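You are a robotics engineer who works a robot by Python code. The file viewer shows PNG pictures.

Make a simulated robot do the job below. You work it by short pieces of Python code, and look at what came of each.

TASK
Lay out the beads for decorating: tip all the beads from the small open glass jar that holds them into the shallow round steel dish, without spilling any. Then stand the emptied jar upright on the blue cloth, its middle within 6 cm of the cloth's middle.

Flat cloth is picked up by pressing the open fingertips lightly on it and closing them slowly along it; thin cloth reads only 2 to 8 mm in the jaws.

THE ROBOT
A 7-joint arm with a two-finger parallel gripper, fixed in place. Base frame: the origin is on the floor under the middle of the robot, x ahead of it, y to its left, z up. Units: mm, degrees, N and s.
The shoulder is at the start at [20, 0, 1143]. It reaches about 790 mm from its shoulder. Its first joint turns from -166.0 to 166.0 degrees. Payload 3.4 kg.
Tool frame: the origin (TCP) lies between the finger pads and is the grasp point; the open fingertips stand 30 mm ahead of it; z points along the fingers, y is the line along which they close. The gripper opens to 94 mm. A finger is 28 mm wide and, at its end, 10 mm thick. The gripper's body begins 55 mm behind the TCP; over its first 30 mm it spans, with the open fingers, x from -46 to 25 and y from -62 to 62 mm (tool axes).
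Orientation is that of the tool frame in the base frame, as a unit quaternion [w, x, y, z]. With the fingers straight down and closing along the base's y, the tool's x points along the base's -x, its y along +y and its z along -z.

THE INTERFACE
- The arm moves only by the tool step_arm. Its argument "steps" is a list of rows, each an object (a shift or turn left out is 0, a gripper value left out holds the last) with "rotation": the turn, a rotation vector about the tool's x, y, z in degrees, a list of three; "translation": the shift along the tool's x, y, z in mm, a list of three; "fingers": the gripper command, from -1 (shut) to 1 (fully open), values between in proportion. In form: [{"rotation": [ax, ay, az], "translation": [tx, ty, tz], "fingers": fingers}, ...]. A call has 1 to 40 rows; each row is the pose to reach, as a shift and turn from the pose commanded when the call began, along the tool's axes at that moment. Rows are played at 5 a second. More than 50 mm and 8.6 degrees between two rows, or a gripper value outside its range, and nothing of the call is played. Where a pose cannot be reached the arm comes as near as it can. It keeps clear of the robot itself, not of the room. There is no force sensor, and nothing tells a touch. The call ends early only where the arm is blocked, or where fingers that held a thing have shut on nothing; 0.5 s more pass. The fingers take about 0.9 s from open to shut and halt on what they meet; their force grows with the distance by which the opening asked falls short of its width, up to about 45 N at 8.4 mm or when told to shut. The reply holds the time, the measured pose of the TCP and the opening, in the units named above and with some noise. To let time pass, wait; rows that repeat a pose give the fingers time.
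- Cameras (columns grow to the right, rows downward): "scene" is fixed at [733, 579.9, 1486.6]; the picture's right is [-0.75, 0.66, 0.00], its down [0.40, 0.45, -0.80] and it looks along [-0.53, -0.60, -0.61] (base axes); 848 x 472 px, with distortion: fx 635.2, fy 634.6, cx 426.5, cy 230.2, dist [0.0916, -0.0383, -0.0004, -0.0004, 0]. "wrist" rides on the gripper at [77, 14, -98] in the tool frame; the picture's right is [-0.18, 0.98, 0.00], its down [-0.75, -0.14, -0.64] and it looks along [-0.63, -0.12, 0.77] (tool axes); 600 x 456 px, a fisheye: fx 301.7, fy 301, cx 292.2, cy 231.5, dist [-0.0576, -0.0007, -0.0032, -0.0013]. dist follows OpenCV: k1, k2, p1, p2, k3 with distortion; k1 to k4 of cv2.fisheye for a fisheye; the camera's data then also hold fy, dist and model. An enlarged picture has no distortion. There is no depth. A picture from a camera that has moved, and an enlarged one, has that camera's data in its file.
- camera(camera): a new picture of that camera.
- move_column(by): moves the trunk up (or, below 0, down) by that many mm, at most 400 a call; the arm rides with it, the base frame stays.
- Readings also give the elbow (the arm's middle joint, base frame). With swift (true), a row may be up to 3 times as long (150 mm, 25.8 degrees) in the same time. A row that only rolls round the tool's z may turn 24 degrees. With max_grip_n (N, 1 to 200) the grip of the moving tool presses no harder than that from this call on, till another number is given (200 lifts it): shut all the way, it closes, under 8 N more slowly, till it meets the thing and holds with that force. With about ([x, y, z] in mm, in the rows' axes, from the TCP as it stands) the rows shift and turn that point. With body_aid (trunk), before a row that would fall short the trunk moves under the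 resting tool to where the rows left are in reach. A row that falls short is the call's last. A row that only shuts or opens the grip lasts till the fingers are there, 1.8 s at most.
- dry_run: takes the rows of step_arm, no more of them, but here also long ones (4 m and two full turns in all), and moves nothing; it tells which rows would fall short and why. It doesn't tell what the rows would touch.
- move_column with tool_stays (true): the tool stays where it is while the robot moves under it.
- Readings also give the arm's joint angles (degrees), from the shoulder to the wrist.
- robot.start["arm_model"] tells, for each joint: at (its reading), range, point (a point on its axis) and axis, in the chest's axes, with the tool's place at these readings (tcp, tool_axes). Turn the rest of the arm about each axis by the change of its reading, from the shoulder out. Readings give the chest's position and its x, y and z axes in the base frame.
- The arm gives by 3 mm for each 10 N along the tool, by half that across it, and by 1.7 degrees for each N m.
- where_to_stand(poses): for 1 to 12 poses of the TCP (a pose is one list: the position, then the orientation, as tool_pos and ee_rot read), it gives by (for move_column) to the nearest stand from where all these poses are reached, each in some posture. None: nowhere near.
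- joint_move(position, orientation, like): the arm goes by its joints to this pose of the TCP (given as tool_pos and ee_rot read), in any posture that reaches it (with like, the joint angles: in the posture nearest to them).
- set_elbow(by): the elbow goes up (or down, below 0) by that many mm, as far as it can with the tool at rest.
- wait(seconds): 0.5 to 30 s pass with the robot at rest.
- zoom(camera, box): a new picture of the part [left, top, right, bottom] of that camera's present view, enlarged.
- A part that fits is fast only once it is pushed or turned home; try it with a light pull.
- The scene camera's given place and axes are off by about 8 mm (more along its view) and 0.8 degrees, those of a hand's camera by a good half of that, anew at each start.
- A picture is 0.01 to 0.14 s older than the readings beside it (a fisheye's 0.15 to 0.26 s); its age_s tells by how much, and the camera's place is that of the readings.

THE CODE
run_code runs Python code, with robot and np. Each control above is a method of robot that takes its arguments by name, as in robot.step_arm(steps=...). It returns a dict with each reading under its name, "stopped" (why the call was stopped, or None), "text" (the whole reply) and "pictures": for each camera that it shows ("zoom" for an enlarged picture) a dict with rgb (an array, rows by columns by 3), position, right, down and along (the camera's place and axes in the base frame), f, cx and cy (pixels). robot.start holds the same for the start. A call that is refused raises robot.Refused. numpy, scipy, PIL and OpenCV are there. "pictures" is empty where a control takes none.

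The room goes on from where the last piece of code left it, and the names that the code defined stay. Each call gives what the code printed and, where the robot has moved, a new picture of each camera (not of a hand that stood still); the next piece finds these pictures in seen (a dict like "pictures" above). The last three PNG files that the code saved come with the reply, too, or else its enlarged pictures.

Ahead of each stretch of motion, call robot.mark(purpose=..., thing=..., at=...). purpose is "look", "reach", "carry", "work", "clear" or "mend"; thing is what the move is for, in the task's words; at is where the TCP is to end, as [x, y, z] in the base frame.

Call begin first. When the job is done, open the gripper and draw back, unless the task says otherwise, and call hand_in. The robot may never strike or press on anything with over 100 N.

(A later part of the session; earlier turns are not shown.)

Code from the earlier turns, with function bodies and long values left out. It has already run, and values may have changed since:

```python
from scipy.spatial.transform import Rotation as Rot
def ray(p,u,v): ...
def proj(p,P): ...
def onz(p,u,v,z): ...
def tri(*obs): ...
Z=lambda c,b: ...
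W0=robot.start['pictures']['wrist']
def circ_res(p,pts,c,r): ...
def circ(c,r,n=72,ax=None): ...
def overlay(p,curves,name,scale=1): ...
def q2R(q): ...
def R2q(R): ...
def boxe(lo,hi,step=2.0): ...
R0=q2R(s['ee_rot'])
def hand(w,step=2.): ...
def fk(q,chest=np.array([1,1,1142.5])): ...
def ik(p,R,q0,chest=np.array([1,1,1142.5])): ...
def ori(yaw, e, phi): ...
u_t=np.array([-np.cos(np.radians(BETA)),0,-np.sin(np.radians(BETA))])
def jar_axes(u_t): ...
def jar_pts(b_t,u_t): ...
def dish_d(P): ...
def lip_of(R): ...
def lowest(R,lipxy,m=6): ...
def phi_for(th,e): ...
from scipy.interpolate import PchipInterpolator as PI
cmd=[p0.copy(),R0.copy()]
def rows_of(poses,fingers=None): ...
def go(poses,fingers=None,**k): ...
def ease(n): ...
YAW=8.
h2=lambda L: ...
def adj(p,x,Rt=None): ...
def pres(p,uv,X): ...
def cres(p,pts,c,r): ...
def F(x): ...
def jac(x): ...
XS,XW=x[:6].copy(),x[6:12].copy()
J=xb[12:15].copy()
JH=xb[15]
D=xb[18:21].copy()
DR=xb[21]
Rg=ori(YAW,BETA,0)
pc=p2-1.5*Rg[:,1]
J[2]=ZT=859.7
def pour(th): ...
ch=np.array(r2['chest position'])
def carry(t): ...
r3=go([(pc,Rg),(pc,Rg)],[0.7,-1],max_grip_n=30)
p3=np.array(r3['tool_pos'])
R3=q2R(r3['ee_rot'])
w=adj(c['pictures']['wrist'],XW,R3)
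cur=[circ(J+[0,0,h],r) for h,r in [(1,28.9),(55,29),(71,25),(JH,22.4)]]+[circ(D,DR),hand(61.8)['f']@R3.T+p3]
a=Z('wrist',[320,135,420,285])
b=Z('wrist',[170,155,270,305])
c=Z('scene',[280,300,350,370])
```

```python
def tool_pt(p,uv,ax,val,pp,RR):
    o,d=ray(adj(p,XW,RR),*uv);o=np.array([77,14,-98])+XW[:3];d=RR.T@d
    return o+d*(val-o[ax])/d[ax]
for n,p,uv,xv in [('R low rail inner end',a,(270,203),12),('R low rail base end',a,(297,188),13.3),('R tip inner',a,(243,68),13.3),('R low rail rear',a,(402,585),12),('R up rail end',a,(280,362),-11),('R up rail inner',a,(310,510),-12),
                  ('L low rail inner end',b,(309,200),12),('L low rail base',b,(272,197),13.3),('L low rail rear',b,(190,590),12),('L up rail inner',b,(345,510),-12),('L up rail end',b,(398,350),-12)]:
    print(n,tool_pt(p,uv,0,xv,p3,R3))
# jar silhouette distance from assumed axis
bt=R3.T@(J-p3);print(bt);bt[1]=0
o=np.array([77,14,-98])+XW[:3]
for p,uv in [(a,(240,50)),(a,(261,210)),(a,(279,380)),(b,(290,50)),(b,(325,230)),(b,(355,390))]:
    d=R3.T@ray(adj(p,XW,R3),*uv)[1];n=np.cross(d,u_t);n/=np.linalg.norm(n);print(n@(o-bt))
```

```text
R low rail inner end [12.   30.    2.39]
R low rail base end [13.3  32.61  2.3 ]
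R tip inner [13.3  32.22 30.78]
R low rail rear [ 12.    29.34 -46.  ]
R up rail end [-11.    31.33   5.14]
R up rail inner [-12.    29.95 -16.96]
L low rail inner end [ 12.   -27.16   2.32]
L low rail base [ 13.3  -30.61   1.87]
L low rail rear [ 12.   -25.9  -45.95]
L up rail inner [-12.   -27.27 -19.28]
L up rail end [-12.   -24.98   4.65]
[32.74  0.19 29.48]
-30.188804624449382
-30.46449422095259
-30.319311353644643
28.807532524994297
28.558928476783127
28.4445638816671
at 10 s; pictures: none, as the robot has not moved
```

```python
BETA=33.;GH=39.5;GA=-7.5
u_t=np.array([-np.cos(np.radians(BETA)),0,-np.sin(np.radians(BETA))])
b_t=np.array([0,0,GA])-GH*u_t
Hd=hand(62);HP=np.vstack(list(Hd.values()));JP=jar_pts(b_t,u_t);ALL=np.vstack([HP,JP])
print('jar rearmost',JP[JP[:,2].argmin()])
Rg2=ori(YAW,BETA,0);pg2=J+[0,0,GH]-GA*Rg2[:,2];print(pg2,pg2-p3,{k:round((v@Rg2.T+pg2)[:,2].min()-ZT,1) for k,v in Hd.items()})
for th in (70,85,95,105,115,125,135,148):
    out=[]
    for e in (-5,5,15,25,35,42,50,58):
        ph=phi_for(th,e)
        if ph is None or (th<110 and e<25): continue
        R=ori(8,e,ph);l,u=lip_of(R);d=u[:2]/np.linalg.norm(u[:2])
        out.append((e,int(ph),[int(lowest(R,D[:2]-o*d)) for o in (5,18,25)]))
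    print(th,out)
overlay(adj(Z('scene',[300,235,430,330]),XS),[v@R3.T+p3 for v in Hd.values()],'b.png',2)
```

```text
jar rearmost [-27.76   1.54 -52.89]
[485.91  77.69 895.12] [13.71  2.19 -7.98] {'f': np.float64(7.3), 'rail': np.float64(46.9), 'green': np.float64(55.3), 'box': np.float64(90.1), 'cam': np.float64(6.5), 'wr': np.float64(69.3)}
70 [(25, 81, [944, 939, 937]), (35, 87, [948, 945, 937]), (42, 92, [948, 948, 936]), (50, 98, [948, 948, 930]), (58, 105, [946, 945, 926])]
85 [(25, 100, [932, 928, 921]), (35, 109, [936, 924, 915]), (42, 116, [936, 916, 915]), (50, 127, [933, 913, 913]), (58, 147, [922, 908, 908])]
95 [(25, 114, [921, 914, 905]), (35, 125, [920, 905, 905]), (42, 136, [915, 903, 903]), (50, 159, [904, 902, 901])]
105 [(25, 130, [909, 898, 896]), (35, 146, [901, 895, 896])]
115 [(-5, 116, [917, 917, 916]), (5, 124, [904, 903, 903]), (15, 134, [902, 894, 891]), (25, 149, [893, 889, 891])]
125 [(-5, 129, [910, 909, 907]), (5, 138, [894, 895, 895]), (15, 151, [887, 882, 885])]
135 [(-5, 142, [900, 901, 901]), (5, 154, [890, 889, 888])]
148 [(-5, 163, [899, 900, 901])]
at 10 s; pictures: b.png
```

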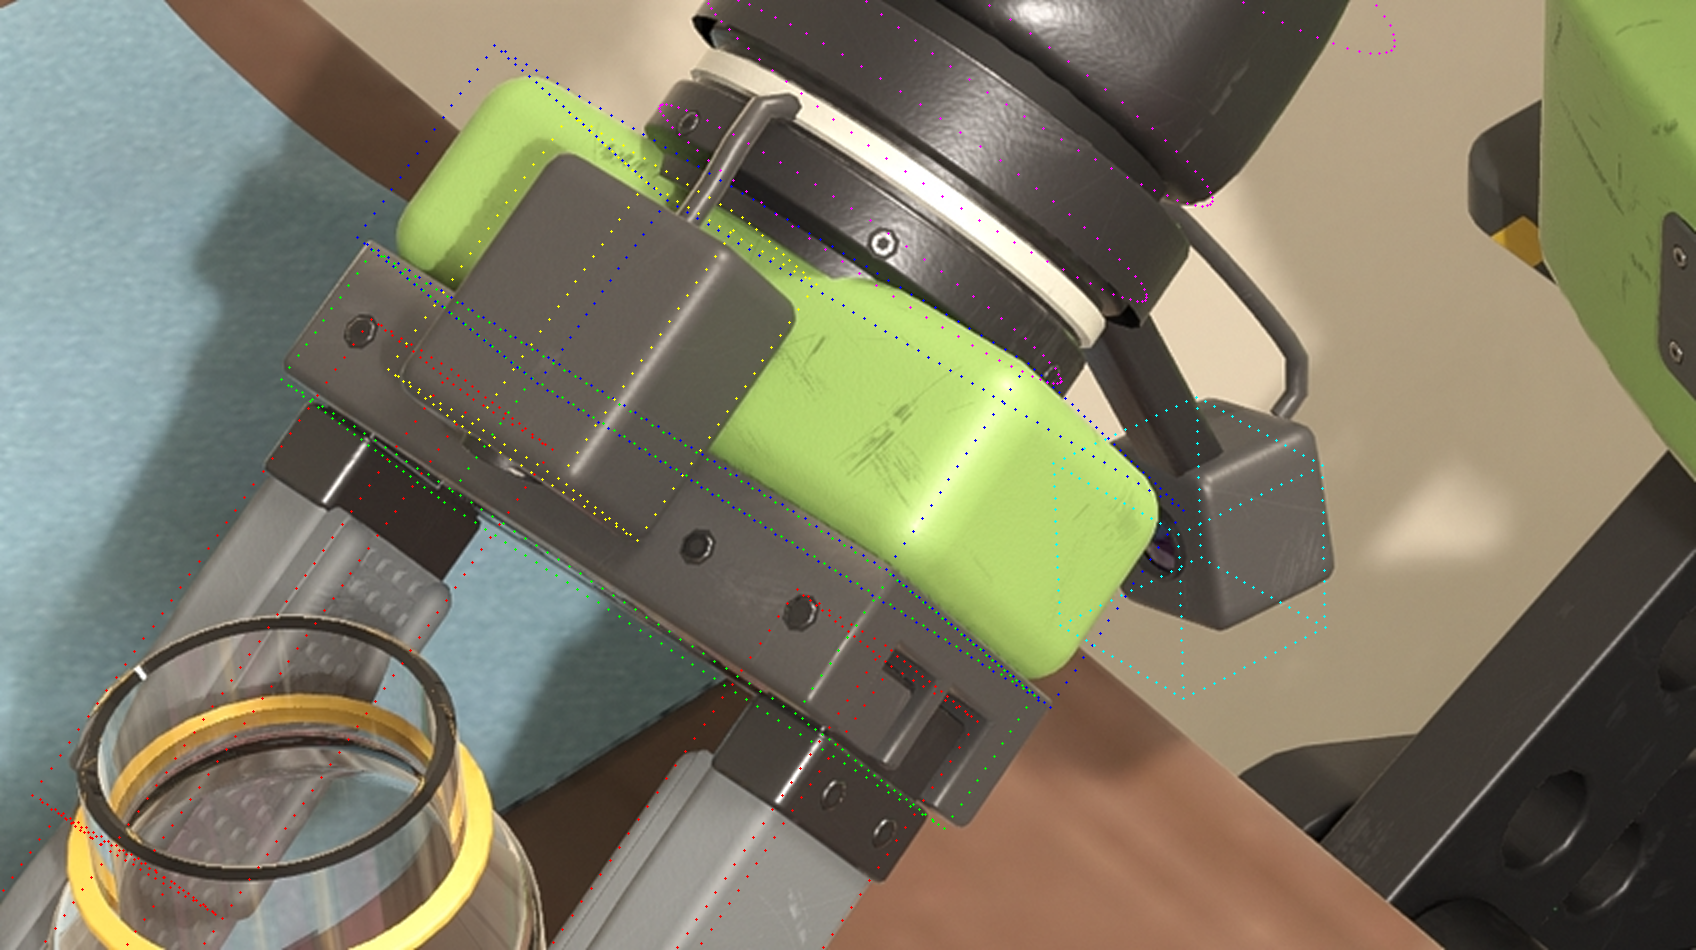

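```python
cmd[0]=(p3+pc)/2+[0,0,-0.5]
robot.mark(purpose='mend',thing='small open glass jar',at=pg2.round(0).tolist())
ps=cmd[0].copy()
poses=[(ps,Rg)]+[(ps+(pg2-ps)*t,ori(YAW,32+t,0)) for t in ease(3)]
r4=go(poses,0.56)
p4=np.array(r4['tool_pos']);R4=q2R(r4['ee_rot'])
def wcam(pp,RR):
    w=dict(robot.camera(camera='wrist')['pictures']['wrist'])
    w['position']=pp+RR@np.array([77,14,-98.]);A=RR@(R0.T@np.stack([W0['right'],W0['down'],W0['along']],1))
    w['right'],w['down'],w['along']=A.T;return adj(w,XW,RR)
def jarcur(pp,RR):
    A=RR@jar_axes(u_t);return [circ(pp+RR@(b_t+h*u_t),r,72,A) for h,r in [(1,29),(55,29.4),(71,25),(JH,22.4)]]
overlay(wcam(p4,R4),jarcur(p4,R4),'a.png',2)
overlay(adj(Z('scene',[265,275,385,390]),XS),jarcur(p4,R4),'b.png',1)
```

```text
time: 11.6
tool_pos: [485.7, 75.4, 895.3]
ee_rot: [0.476, -0.06, 0.877, 0.033]
width: 72.8
joint angles: [-22.3, 23.7, -16.1, 131.7, -4.5, -31.7, 2.9]
elbow: [171.0, 53.2, 1224.2]
joints allow a turn about the tool's z of: [170.0, -170.0]
trunk travel left (down, up): [-63.0, 323.0]
chest position: [0.9, 1.3, 943.6]
chest axes: [[1.0, 0.0, -0.0014], [0.0, 1.0, -0.001], [0.0014, 0.001, 1.0]]
err [-0.2 -2.3  0.2] [ 0.04  0.02 -0.15]
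at 12 s; pictures: scene, wrist, a.png, b.png
```

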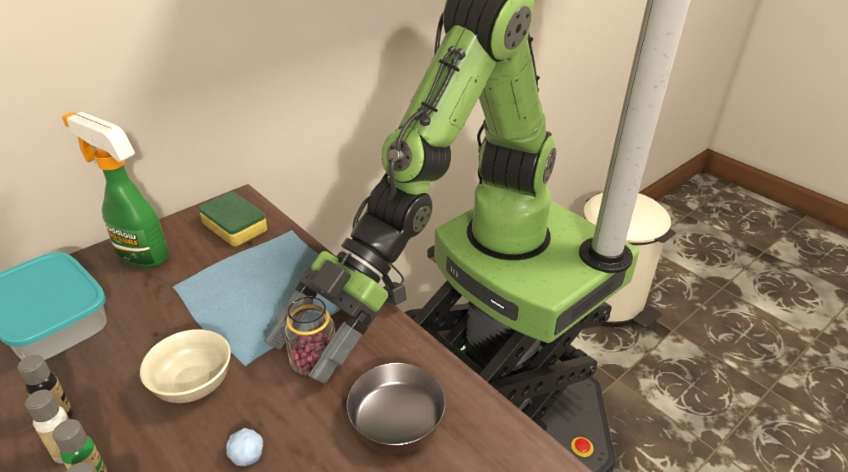

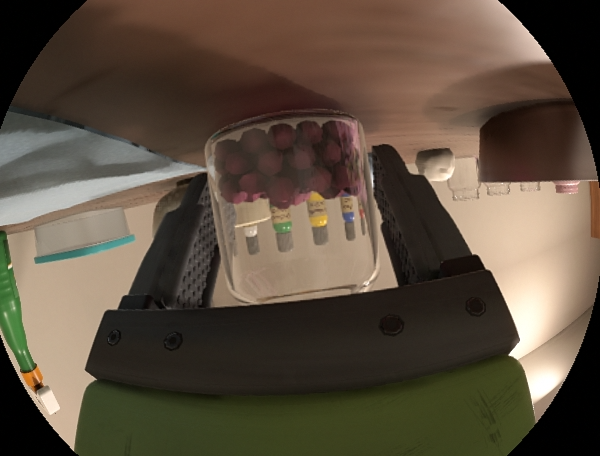

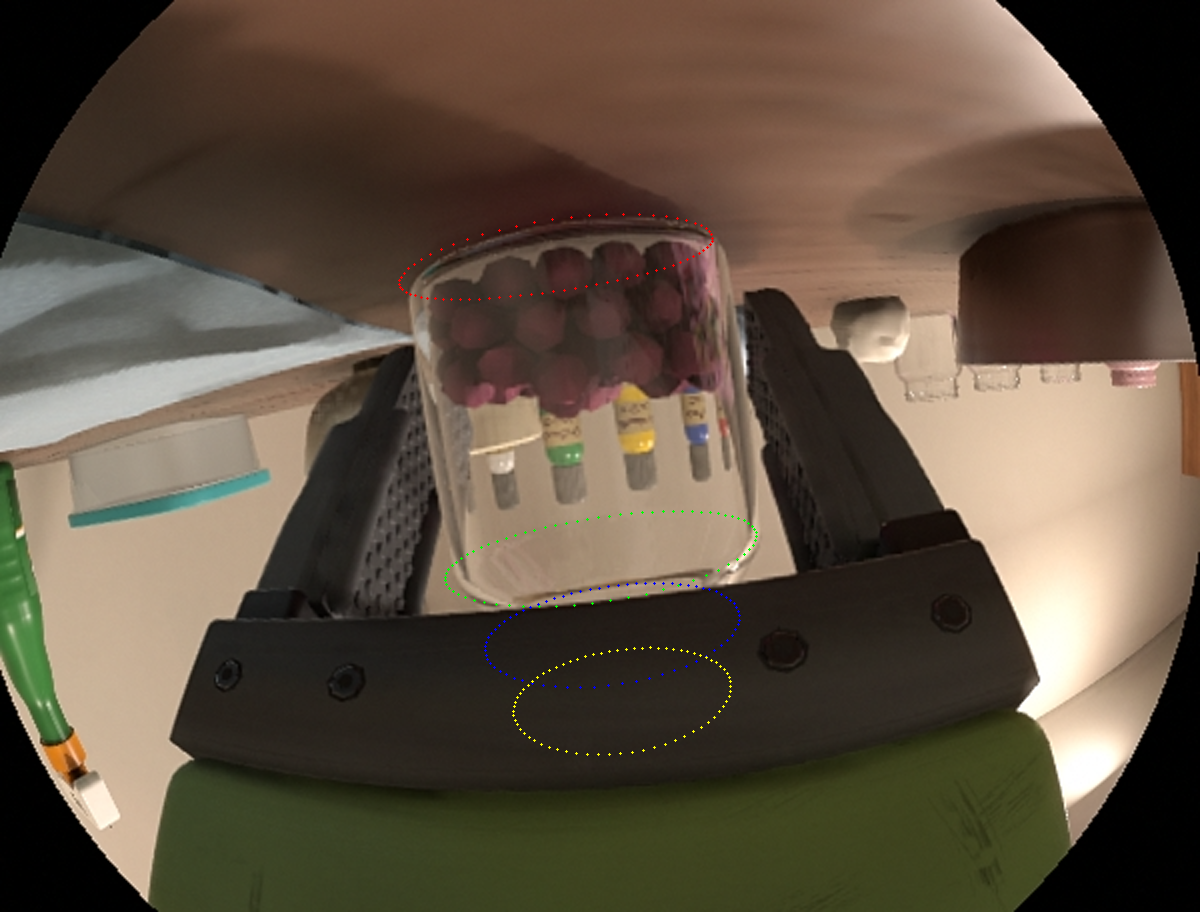

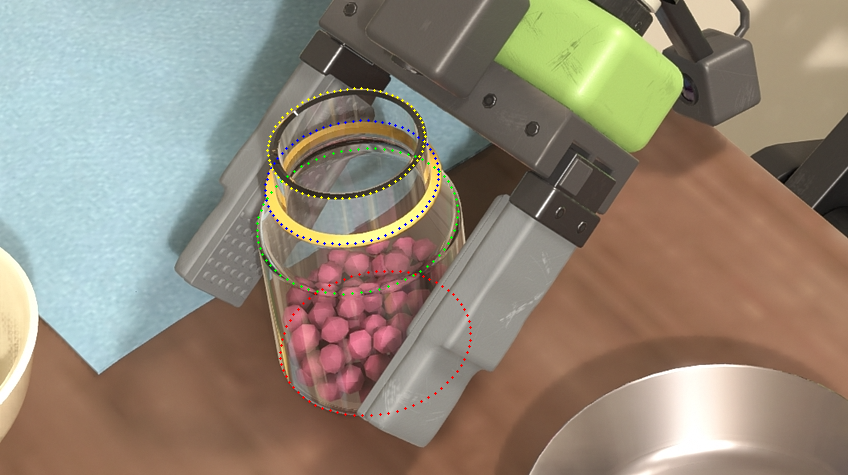

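```python
r5=go([(pg2,Rg2)],-1,max_grip_n=30)
cmd[0]=(p4+np.array(r5['tool_pos']))/2;pc=cmd[0].copy()
K=np.array([[70,8,42,27,937],[85,8,43,20,917],[95,8,40,17,905],[105,8,33,14,898],[115,8.5,25,11,894],[125,9.5,16,9,892],[135,11,7,8,893],[148,13,-4,6,900]],float)
KI=PI(K[:,0],K[:,1:])
pe,Re=pour(70);ph70=phi_for(70,42)
CK=PI([0,.2,.45,.72,1],[np.r_[pc,33,0],np.r_[pc+[0,3,30],34,3],np.r_[pc[0],pc[1]+32,pe[2]+7,37,30],np.r_[pe[0]-4,pe[1]-15,pe[2]+6,40,64],np.r_[pe,42,ph70]])
q=np.array(r5['joint angles'])
path=[carry(t) for t in np.linspace(0,1,13)[1:]]+[pour(t) for t in np.r_[75:146:5,148]]
for p,R in path:
    q,err=ik(p,R,q,ch);l,u=lip_of(R)
    print(round(np.degrees(np.arccos(u[2]))),p.round(0),'lip',(p+l).round(0),'clear',dish_d(ALL@R.T+p).min().round(1),q.round(0),round(err,1))
```

```text
time: 12.8
tool_pos: [485.4, 75.4, 895.4]
ee_rot: [0.476, -0.06, 0.877, 0.031]
width: 62.4
joint angles: [-22.3, 23.7, -16.1, 131.7, -4.5, -31.7, 2.7]
elbow: [171.0, 53.2, 1224.2]
joints allow a turn about the tool's z of: [170.0, -170.0]
trunk travel left (down, up): [-63.0, 323.0]
chest position: [0.8, 1.5, 943.6]
chest axes: [[1.0, 0.0, -0.0013], [0.0, 1.0, -0.0011], [0.0013, 0.0011, 1.0]]
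err [-0.5 -2.3  0.3] [-0.16  0.01 -0.26]
1 [486.  76. 910.] lip [487.  95. 961.] clear 6.6 [-23.  22. -16. 130.  -4. -28.   2.] 0.0
2 [486.  78. 922.] lip [485.  98. 972.] clear 17.8 [-23.  20. -16. 129.  -3. -25.   1.] 0.0
5 [486.  81. 930.] lip [483. 105. 980.] clear 24.7 [-24.  19. -16. 128.  -2. -22.  -2.] 0.0
12 [486.  91. 937.] lip [479. 121. 983.] clear 29.0 [-26.  18. -16. 126.  -0. -18.  -9.] 0.0
21 [486. 103. 942.] lip [476. 139. 982.] clear 30.5 [-28.  17. -15. 125.   2. -14. -18.] 0.0
30 [487. 113. 942.] lip [474. 153. 978.] clear 24.5 [-30.  18. -15. 123.   3. -12. -27.] 0.0
38 [493. 122. 942.] lip [476. 165. 971.] clear 20.0 [-31.  19. -15. 120.   4.  -9. -37.] 0.0
46 [501. 131. 941.] lip [479. 175. 964.] clear 16.1 [-32.  20. -15. 117.   4.  -7. -47.] 0.0
53 [504. 137. 941.] lip [479. 182. 958.] clear 12.6 [-33.  21. -15. 115.   4.  -5. -56.] 0.0
59 [506. 142. 940.] lip [477. 187. 951.] clear 10.0 [-33.  22. -16. 114.   4.  -3. -64.] 0.0
65 [507. 147. 938.] lip [475. 190. 944.] clear 8.6 [-34.  23. -16. 113.   4.  -2. -72.] 0.0
70 [507. 150. 935.] lip [472. 191. 937.] clear 8.4 [-35.  23. -16. 113.   4.  -2. -79.] 0.0
75 [510. 156. 933.] lip [472. 194. 930.] clear 7.2 [-36.  24. -17. 111.   4.  -0. -87.] 0.0
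80 [513. 163. 930.] lip [472. 198. 923.] clear 7.6 [-37.  25. -17. 110.   4.   0. -95.] 0.0
85 [515. 170. 928.] lip [472. 200. 917.] clear 8.7 [ -38.   26.  -18.  109.    5.    1. -103.] 0.0
90 [516. 177. 926.] lip [472. 203. 911.] clear 7.4 [ -39.   27.  -18.  109.    5.   -1. -110.] 0.0
95 [516. 183. 925.] lip [472. 205. 905.] clear 7.4 [ -41.   28.  -19.  110.    7.   -4. -115.] 0.0
100 [515. 188. 925.] lip [471. 206. 901.] clear 9.0 [ -43.   28.  -19.  112.    9.   -9. -119.] 0.0
105 [513. 192. 926.] lip [470. 208. 898.] clear 9.0 [ -45.   29.  -19.  114.   11.  -15. -121.] 0.0
110 [510. 196. 927.] lip [469. 209. 896.] clear 9.3 [ -47.   29.  -20.  117.   14.  -21. -122.] 0.0
115 [506. 199. 929.] lip [467. 210. 894.] clear 10.2 [ -49.   30.  -20.  119.   18.  -27. -122.] 0.0
120 [502. 202. 931.] lip [466. 210. 893.] clear 11.4 [ -51.   32.  -20.  122.   22.  -34. -119.] 0.0
125 [498. 204. 934.] lip [466. 211. 892.] clear 13.3 [ -53.   34.  -21.  124.   28.  -41. -115.] 0.0
130 [494. 206. 937.] lip [465. 211. 892.] clear 16.3 [ -56.   37.  -23.  126.   35.  -47. -109.] 0.0
135 [490. 208. 940.] lip [465. 211. 893.] clear 12.5 [-60.  42. -25. 128.  44. -52. -99.] 0.0
140 [486. 210. 944.] lip [464. 212. 895.] clear 9.7 [-64.  48. -29. 129.  55. -55. -86.] 0.0
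145 [481. 212. 948.] lip [463. 212. 898.] clear 8.6 [-68.  56. -34. 131.  67. -56. -70.] 0.0
148 [478. 213. 951.] lip [463. 212. 900.] clear 8.4 [-69.  61. -37. 131.  73. -56. -60.] 0.0
at 13 s; pictures: scene, wrist
```

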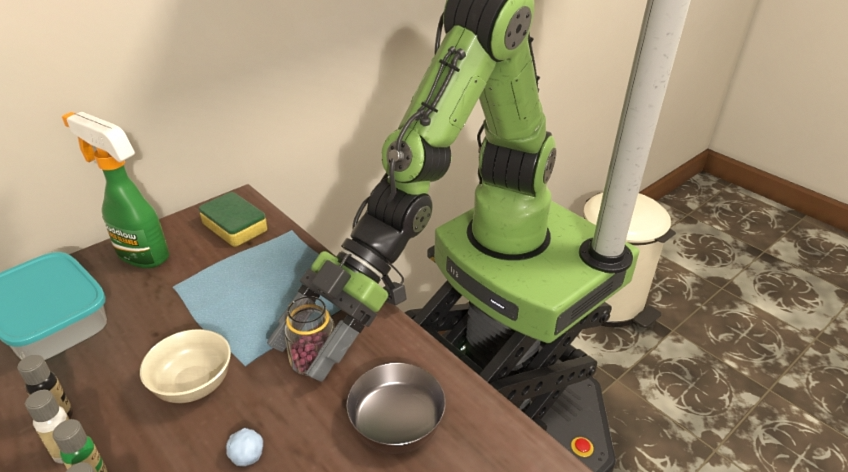

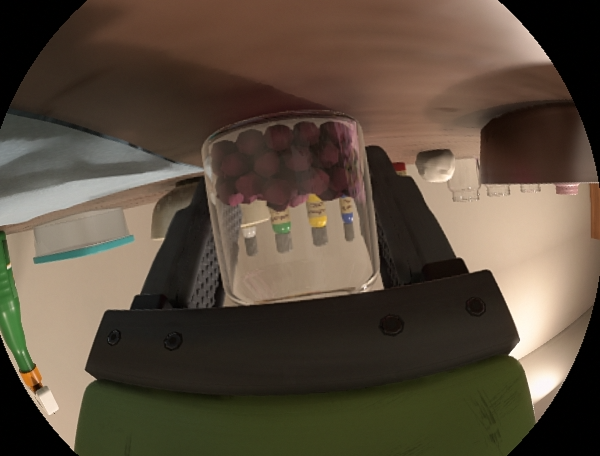

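```python
def steps_ok(poses):
    P=[(cmd[0],cmd[1])]+poses
    return max(np.linalg.norm(a[0]-b[0]) for a,b in zip(P,P[1:])),max(np.degrees(Rot.from_matrix(a[1].T@b[1]).magnitude()) for a,b in zip(P,P[1:]))
ts=np.r_[0.025,0.07,0.13,0.2,np.linspace(0.26,0.965,16),0.99,1]
poses=[carry(t) for t in ts];print(steps_ok(poses))
robot.mark(purpose='carry',thing='small open glass jar',at=pe.round(0).tolist())
r6=go(poses)
def look(r,box=[300,320,470,465]):
    pp=np.array(r['tool_pos']);RR=q2R(r['ee_rot'])
    l,u=lip_of(RR);print('tilt',np.degrees(np.arccos(u[2])),'lip',pp+l,'clear',dish_d(ALL@RR.T+pp).min())
    overlay(wcam(pp,RR),jarcur(pp,RR)+[circ(D,DR)],'a.png',2)
    overlay(adj(Z('scene',box),XS),jarcur(pp,RR)[3:]+[circ(D,DR)],'b.png',2)
look(r6)
```

```text
(np.float64(9.310151663375828), np.float64(6.381223860020835))
time: 17.9
tool_pos: [507.0, 153.2, 934.9]
ee_rot: [-0.303, 0.7, -0.587, 0.271]
width: 62.1
joint angles: [-33.6, 22.4, -14.6, 112.8, 5.0, -1.5, -79.6]
elbow: [153.4, 77.8, 1225.7]
joints allow a turn about the tool's z of: [250.0, -90.0]
trunk travel left (down, up): [-63.0, 323.0]
chest position: [0.9, 1.6, 943.6]
chest axes: [[1.0, 0.0, -0.0014], [0.0, 1.0, -0.0013], [0.0014, 0.0013, 1.0]]
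err [-0.3  3.4 -0.2] [0.17 0.05 0.05]
tilt 69.8339764677989 lip [472.08 194.46 936.93] clear 5.50074175889088
at 18 s; pictures: scene, wrist, a.png, b.png
```

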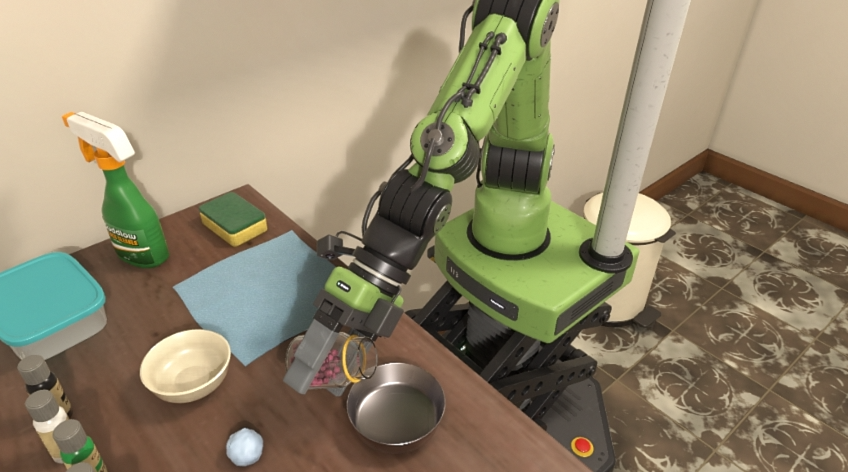

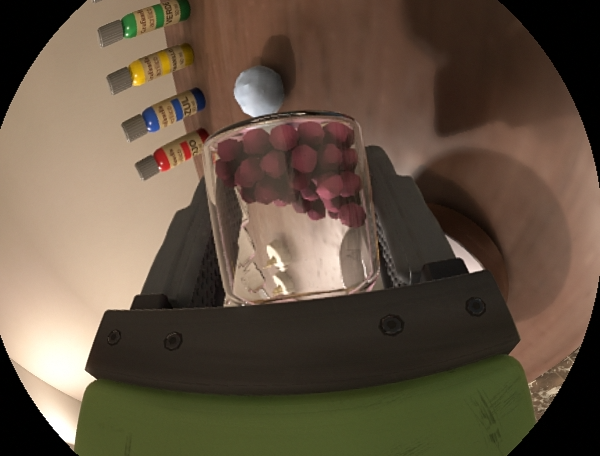

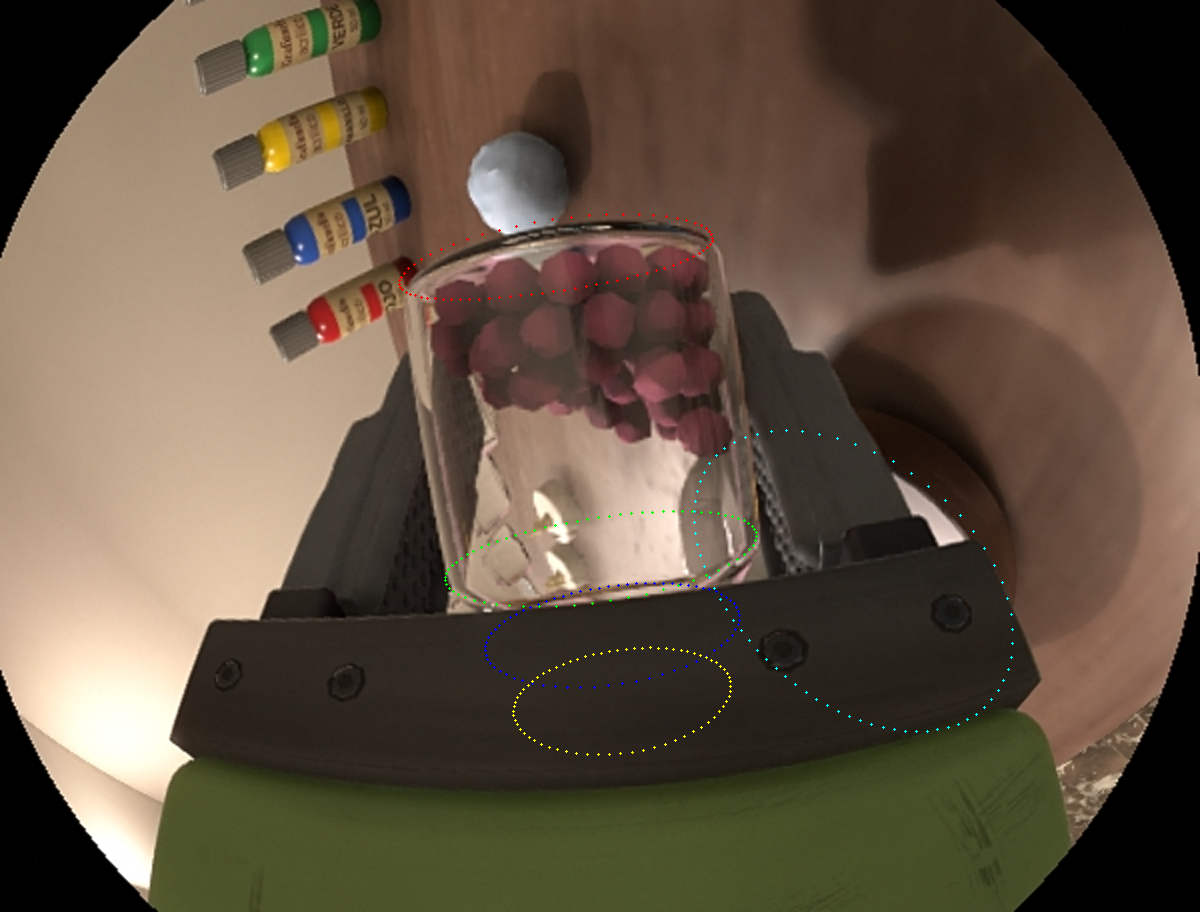

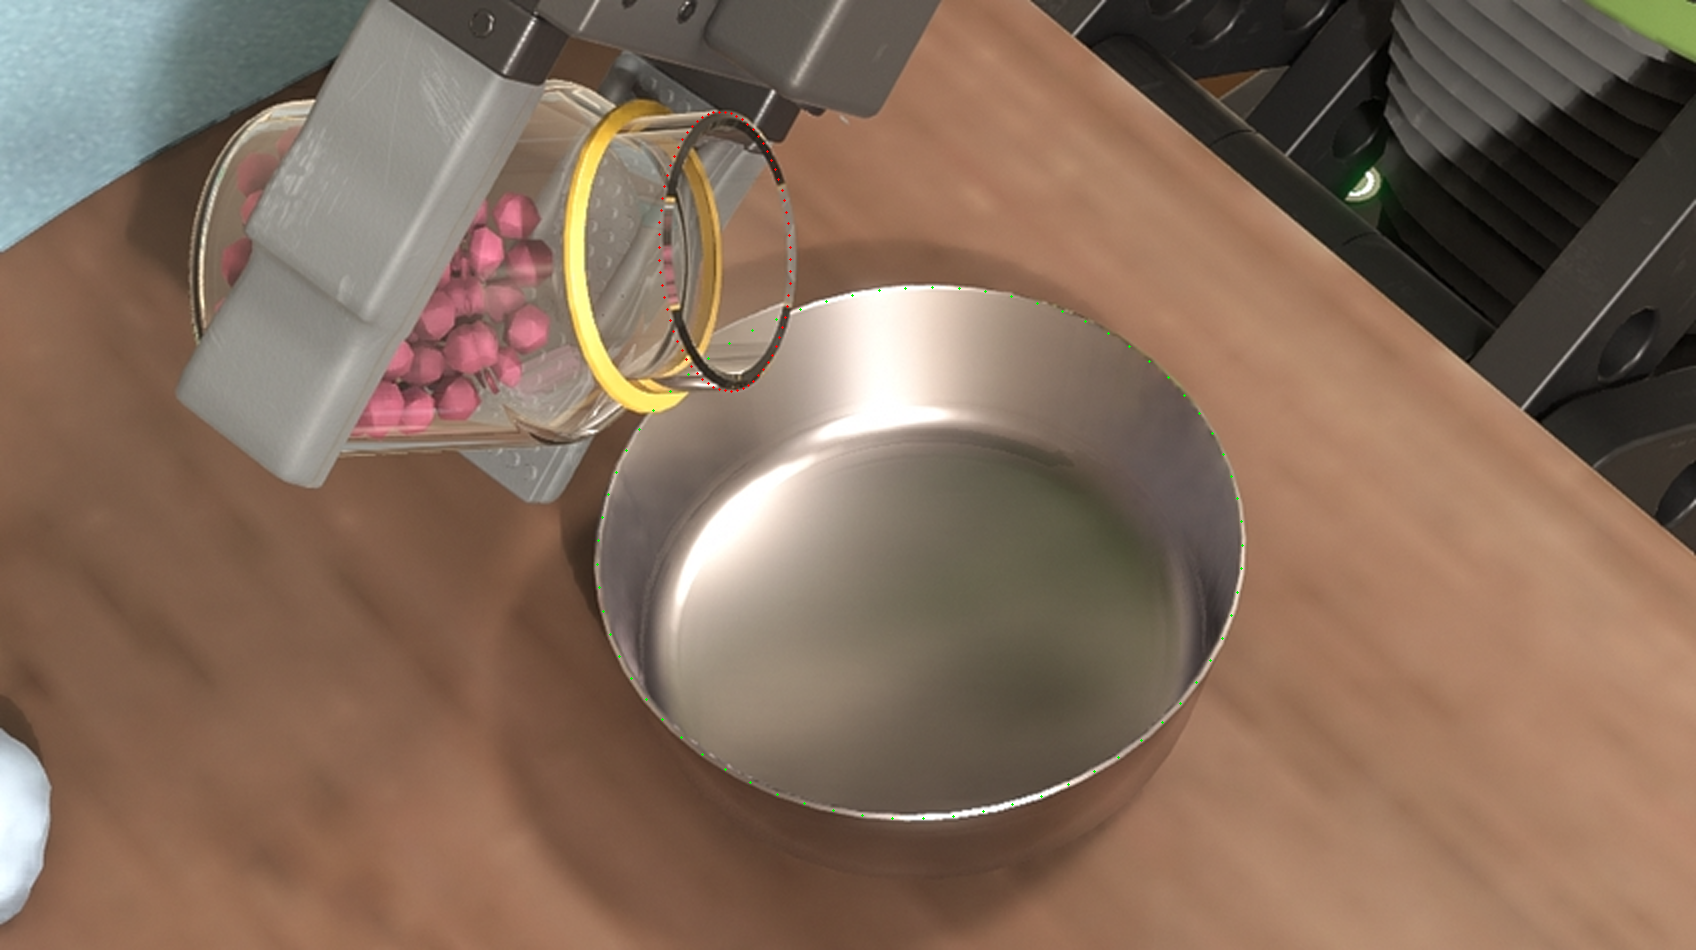

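```python
cmd[0]=np.array(r6['tool_pos'])
ths=np.r_[np.arange(72.5,95.1,2.5),np.arange(97,103.1,2),np.arange(104.5,112.1,1.5)]
poses=[pour(t) for t in ths]
for i in range(3): poses[i]=(poses[i][0]+np.array([0,3.4,0])*(3-i)/4,poses[i][1])
print(steps_ok(poses))
robot.mark(purpose='work',thing='beads into the shallow round steel dish',at=pour(148)[0].round(0).tolist())
r7=go(poses);look(r7)
```

```text
(np.float64(3.9323097966173512), np.float64(4.490002608572142))
time: 23.0
tool_pos: [507.9, 194.5, 928.4]
ee_rot: [-0.183, 0.835, -0.182, 0.485]
width: 62.1
joint angles: [-45.3, 28.4, -17.3, 118.5, 16.4, -23.5, -122.6]
elbow: [156.2, 122.9, 1211.3]
joints allow a turn about the tool's z of: [290.0, -50.0]
trunk travel left (down, up): [-63.0, 323.0]
chest position: [2.3, 1.5, 942.8]
chest axes: [[1.0, 0.0, -0.0014], [0.0, 1.0, -0.0015], [0.0014, 0.0015, 1.0]]
err [-0.4 -2.7  0.3] [ 0.25  0.05 -0.05]
tilt 111.8600126303086 lip [467.62 206.52 895.29] clear 10.732418169351659
at 23 s; pictures: scene, wrist, a.png, b.png
```

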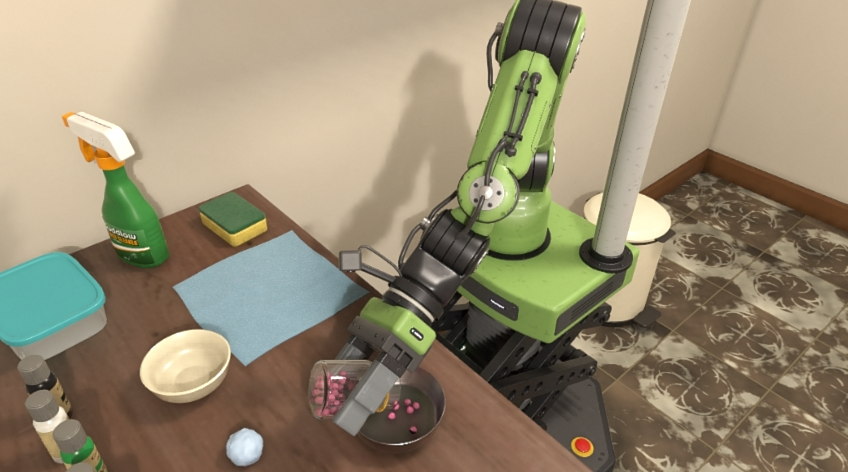

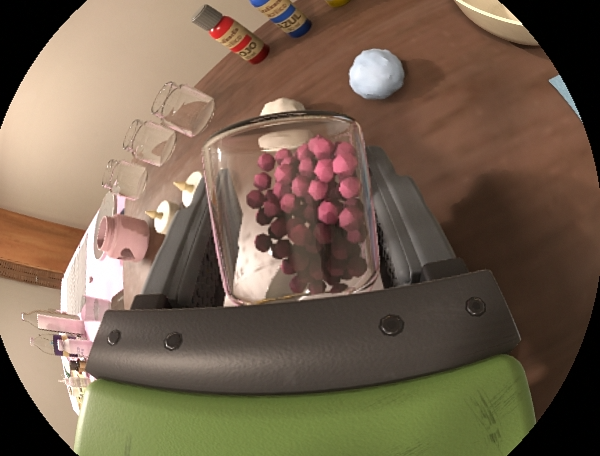

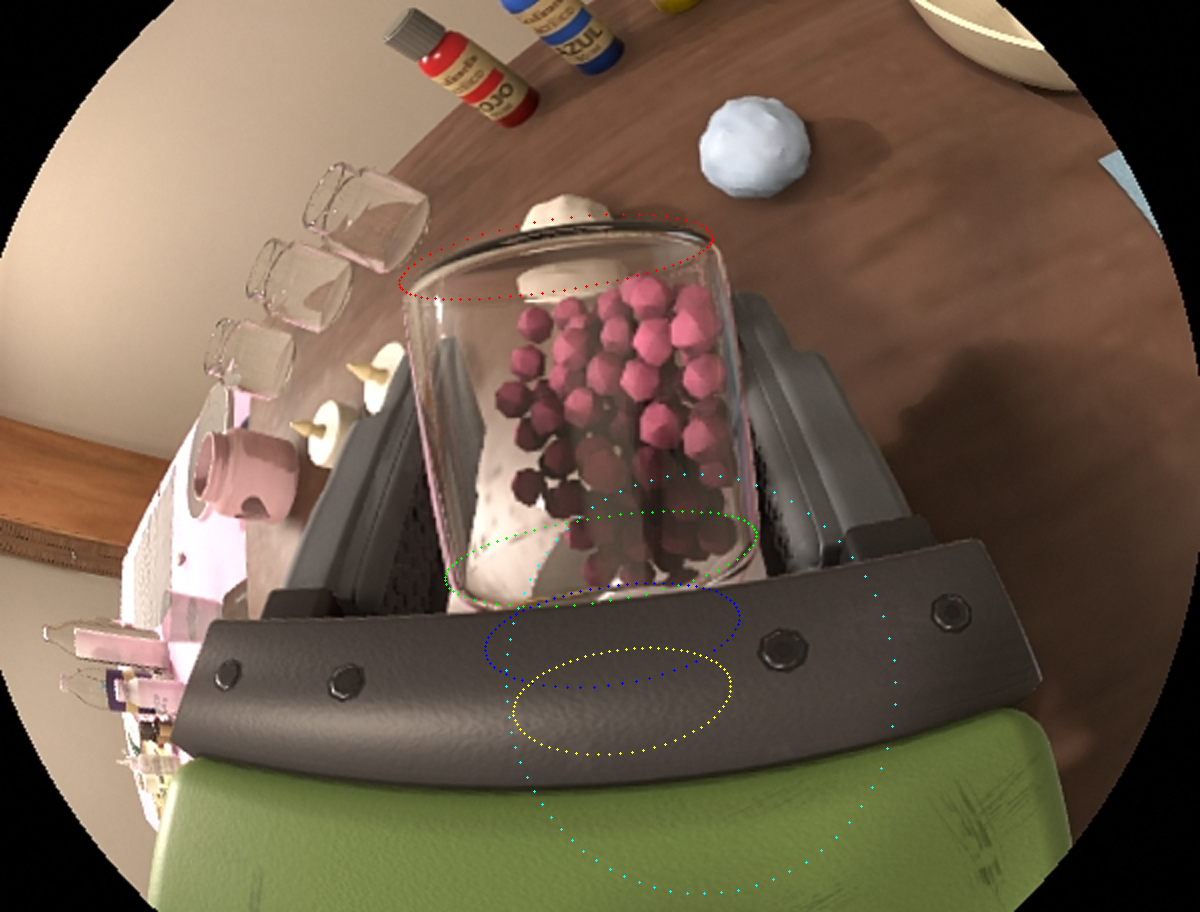

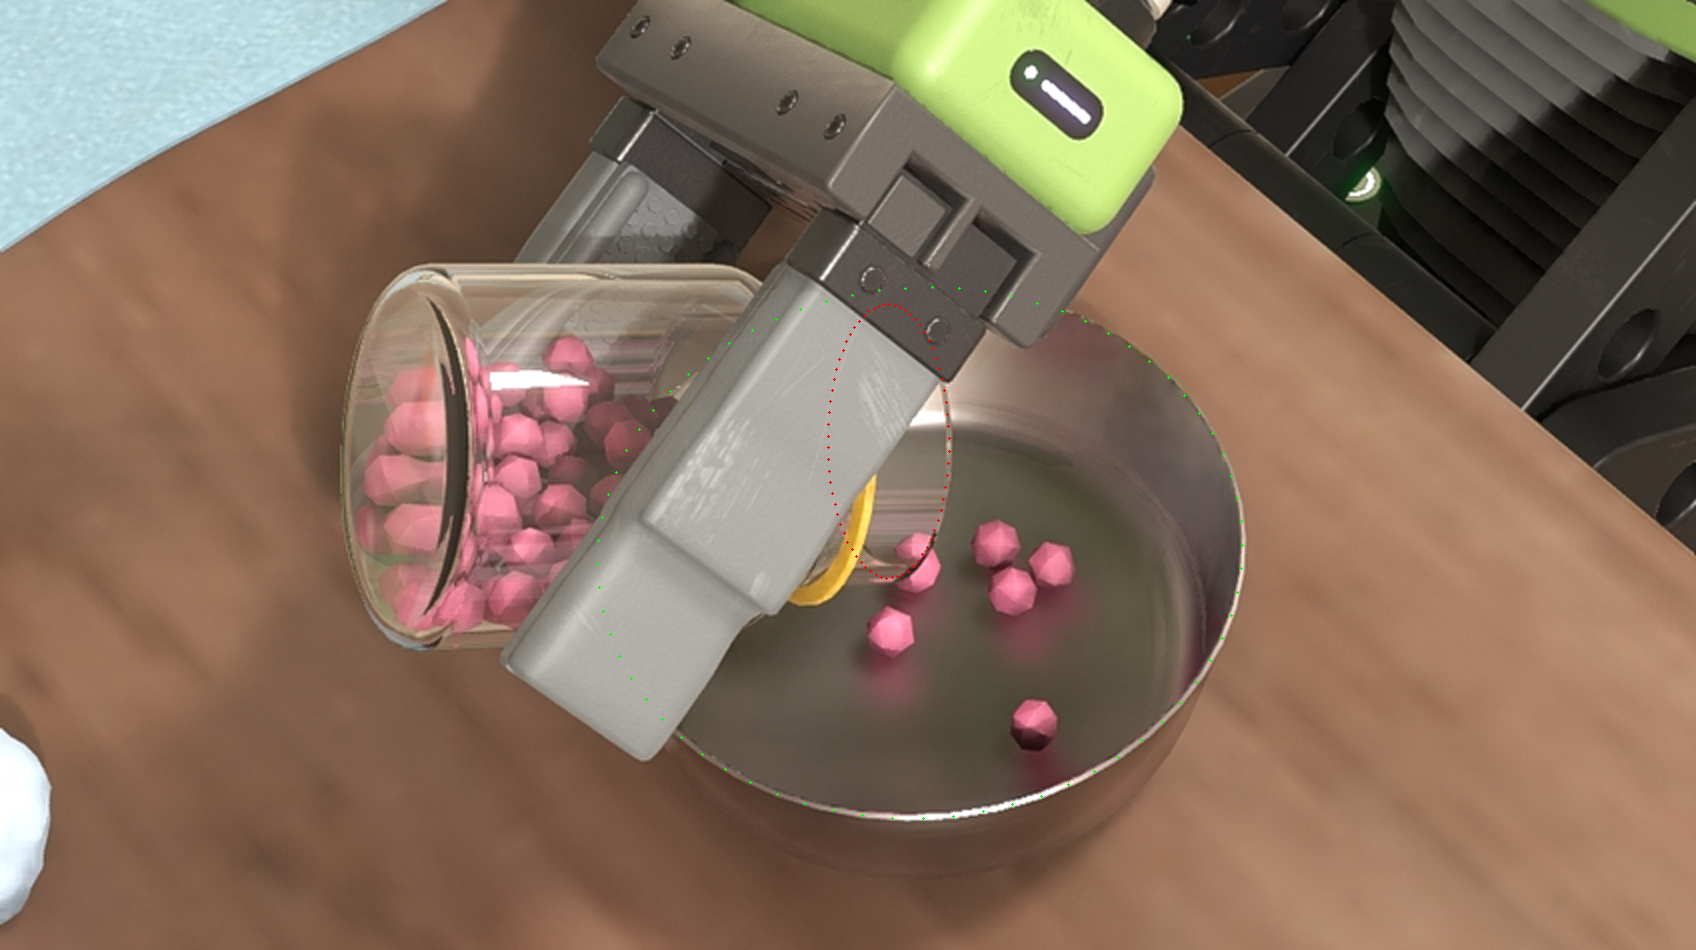

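```python
K=np.array([[70,8,42,27,937],[85,8,43,20,917],[95,8,40,17,905],[105,8,33,14,898],[115,8.5,25,11,894],[125,10.5,16,9,893],[135,13,7,8,895],[148,17,-4,7,901],[162,20,-16.5,7,912]],float)
KI=PI(K[:,0],K[:,1:])
q=np.array(r7['joint angles'])
path=[pour(t) for t in np.arange(114,162.1,4)]
for p,R in path:
    q,err=ik(p,R,q,ch);l,u=lip_of(R)
    print(round(np.degrees(np.arccos(u[2]))),p.round(0),'lip',(p+l).round(0),'clear',dish_d(ALL@R.T+p).min().round(1),q.round(0),round(err,1),fk(q,ch)[2][3:6].round(0).tolist())
print(robot.dry_run(steps=rows_of(path))['text'])
```

```text
114 [507. 198. 929.] lip [468. 209. 894.] clear 9.9 [ -47.   30.  -17.  119.   18.  -26. -122.] 0.0 [[157.0, 129.0, 1208.0], [277.0, 179.0, 1072.0], [324.0, 172.0, 1018.0]]
118 [504. 201. 931.] lip [467. 210. 894.] clear 11.3 [ -48.   31.  -18.  121.   21.  -31. -121.] 0.0 [[156.0, 136.0, 1205.0], [270.0, 183.0, 1062.0], [317.0, 172.0, 1009.0]]
122 [501. 203. 933.] lip [466. 210. 893.] clear 12.7 [ -50.   32.  -18.  123.   25.  -37. -119.] 0.0 [[156.0, 143.0, 1200.0], [264.0, 186.0, 1052.0], [309.0, 170.0, 999.0]]
126 [498. 205. 935.] lip [466. 211. 893.] clear 14.8 [ -51.   34.  -19.  125.   29.  -43. -117.] 0.0 [[157.0, 152.0, 1195.0], [258.0, 190.0, 1040.0], [303.0, 168.0, 989.0]]
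130 [495. 207. 938.] lip [465. 211. 894.] clear 17.7 [ -53.   36.  -20.  127.   34.  -48. -112.] 0.0 [[158.0, 164.0, 1187.0], [252.0, 195.0, 1026.0], [298.0, 166.0, 979.0]]
134 [491. 209. 941.] lip [465. 211. 895.] clear 15.1 [ -56.   39.  -21.  128.   40.  -53. -106.] 0.0 [[158.0, 179.0, 1175.0], [246.0, 200.0, 1010.0], [293.0, 164.0, 969.0]]
138 [488. 210. 944.] lip [465. 212. 896.] clear 12.8 [-59.  43. -24. 129.  49. -57. -96.] 0.0 [[158.0, 199.0, 1159.0], [241.0, 205.0, 989.0], [289.0, 161.0, 960.0]]
142 [484. 212. 947.] lip [464. 212. 898.] clear 11.2 [-62.  49. -29. 131.  60. -61. -82.] 0.0 [[157.0, 224.0, 1133.0], [236.0, 209.0, 963.0], [286.0, 158.0, 951.0]]
146 [480. 213. 951.] lip [464. 212. 900.] clear 10.0 [-66.  58. -35. 132.  72. -62. -63.] 0.0 [[154.0, 255.0, 1091.0], [235.0, 206.0, 928.0], [284.0, 155.0, 942.0]]
150 [477. 214. 954.] lip [464. 213. 902.] clear 8.9 [-69.  68. -43. 132.  84. -61. -41.] 0.0 [[154.0, 278.0, 1040.0], [238.0, 193.0, 894.0], [282.0, 153.0, 933.0]]
154 [473. 215. 958.] lip [464. 213. 905.] clear 8.0 [-73.  81. -55. 133.  84. -59. -26.] 0.0 [[142.0, 298.0, 975.0], [242.0, 178.0, 870.0], [281.0, 151.0, 925.0]]
158 [470. 215. 961.] lip [464. 213. 908.] clear 7.5 [-74.  90. -62. 133.  84. -55. -17.] 0.0 [[138.0, 301.0, 929.0], [246.0, 165.0, 855.0], [281.0, 149.0, 916.0]]
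162 [466. 216. 965.] lip [464. 213. 912.] clear 7.1 [-74.  96. -66. 133.  84. -51. -12.] 0.0 [[136.0, 298.0, 898.0], [248.0, 156.0, 844.0], [281.0, 148.0, 907.0]]
every row is in reach
at 23 s; pictures: scene, wrist
```

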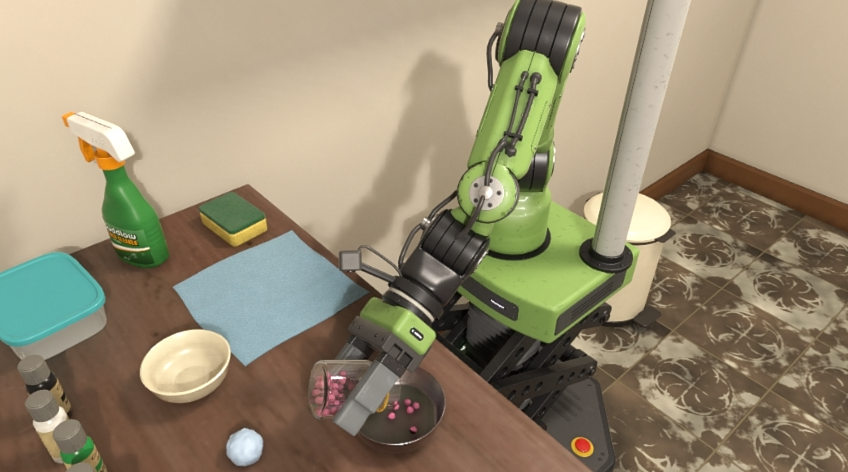

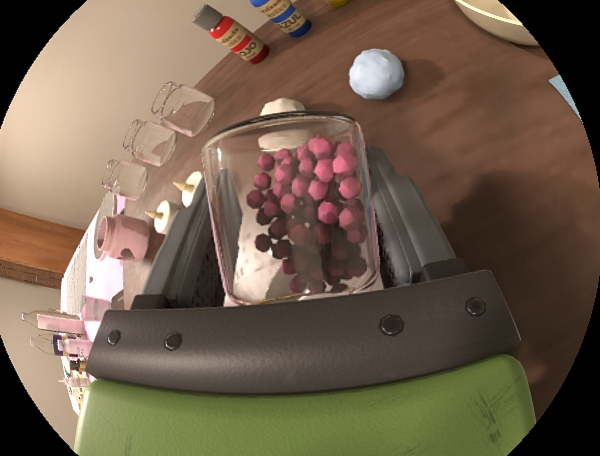

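```python
K[4:,1]=[8.5,9.5,10.5,12,13];KI=PI(K[:,0],K[:,1:])
cmd[0]=cmd[0]+[0,-1.4,0]
ths=np.r_[np.arange(113,134.1,1),np.arange(135.5,146.1,1.5)]
poses=[pour(t) for t in ths];print(steps_ok(poses),min(dish_d(ALL@R.T+p).min() for p,R in poses))
r8=go(poses);look(r8)
```

```text
(np.float64(2.189430435268894), np.float64(1.5374107795300842)) 9.680517593610048
time: 29.8
tool_pos: [481.1, 210.0, 952.3]
ee_rot: [-0.169, 0.693, -0.025, 0.7]
width: 62.1
joint angles: [-67.1, 54.6, -32.9, 131.2, 68.9, -55.3, -69.7]
elbow: [144.8, 248.6, 1105.0]
joints allow a turn about the tool's z of: [240.0, -100.0]
trunk travel left (down, up): [-63.0, 323.0]
chest position: [2.1, 1.9, 942.9]
chest axes: [[1.0, 0.0, -0.0012], [0.0, 1.0, -0.0019], [0.0012, 0.0019, 1.0]]
err [ 0.7 -1.5  1.6] [ 0.07  0.14 -0.29]
tilt 145.85143363099627 lip [464.48 210.52 901.5 ] clear 11.714957224903605
at 30 s; pictures: scene, wrist, a.png, b.png
```

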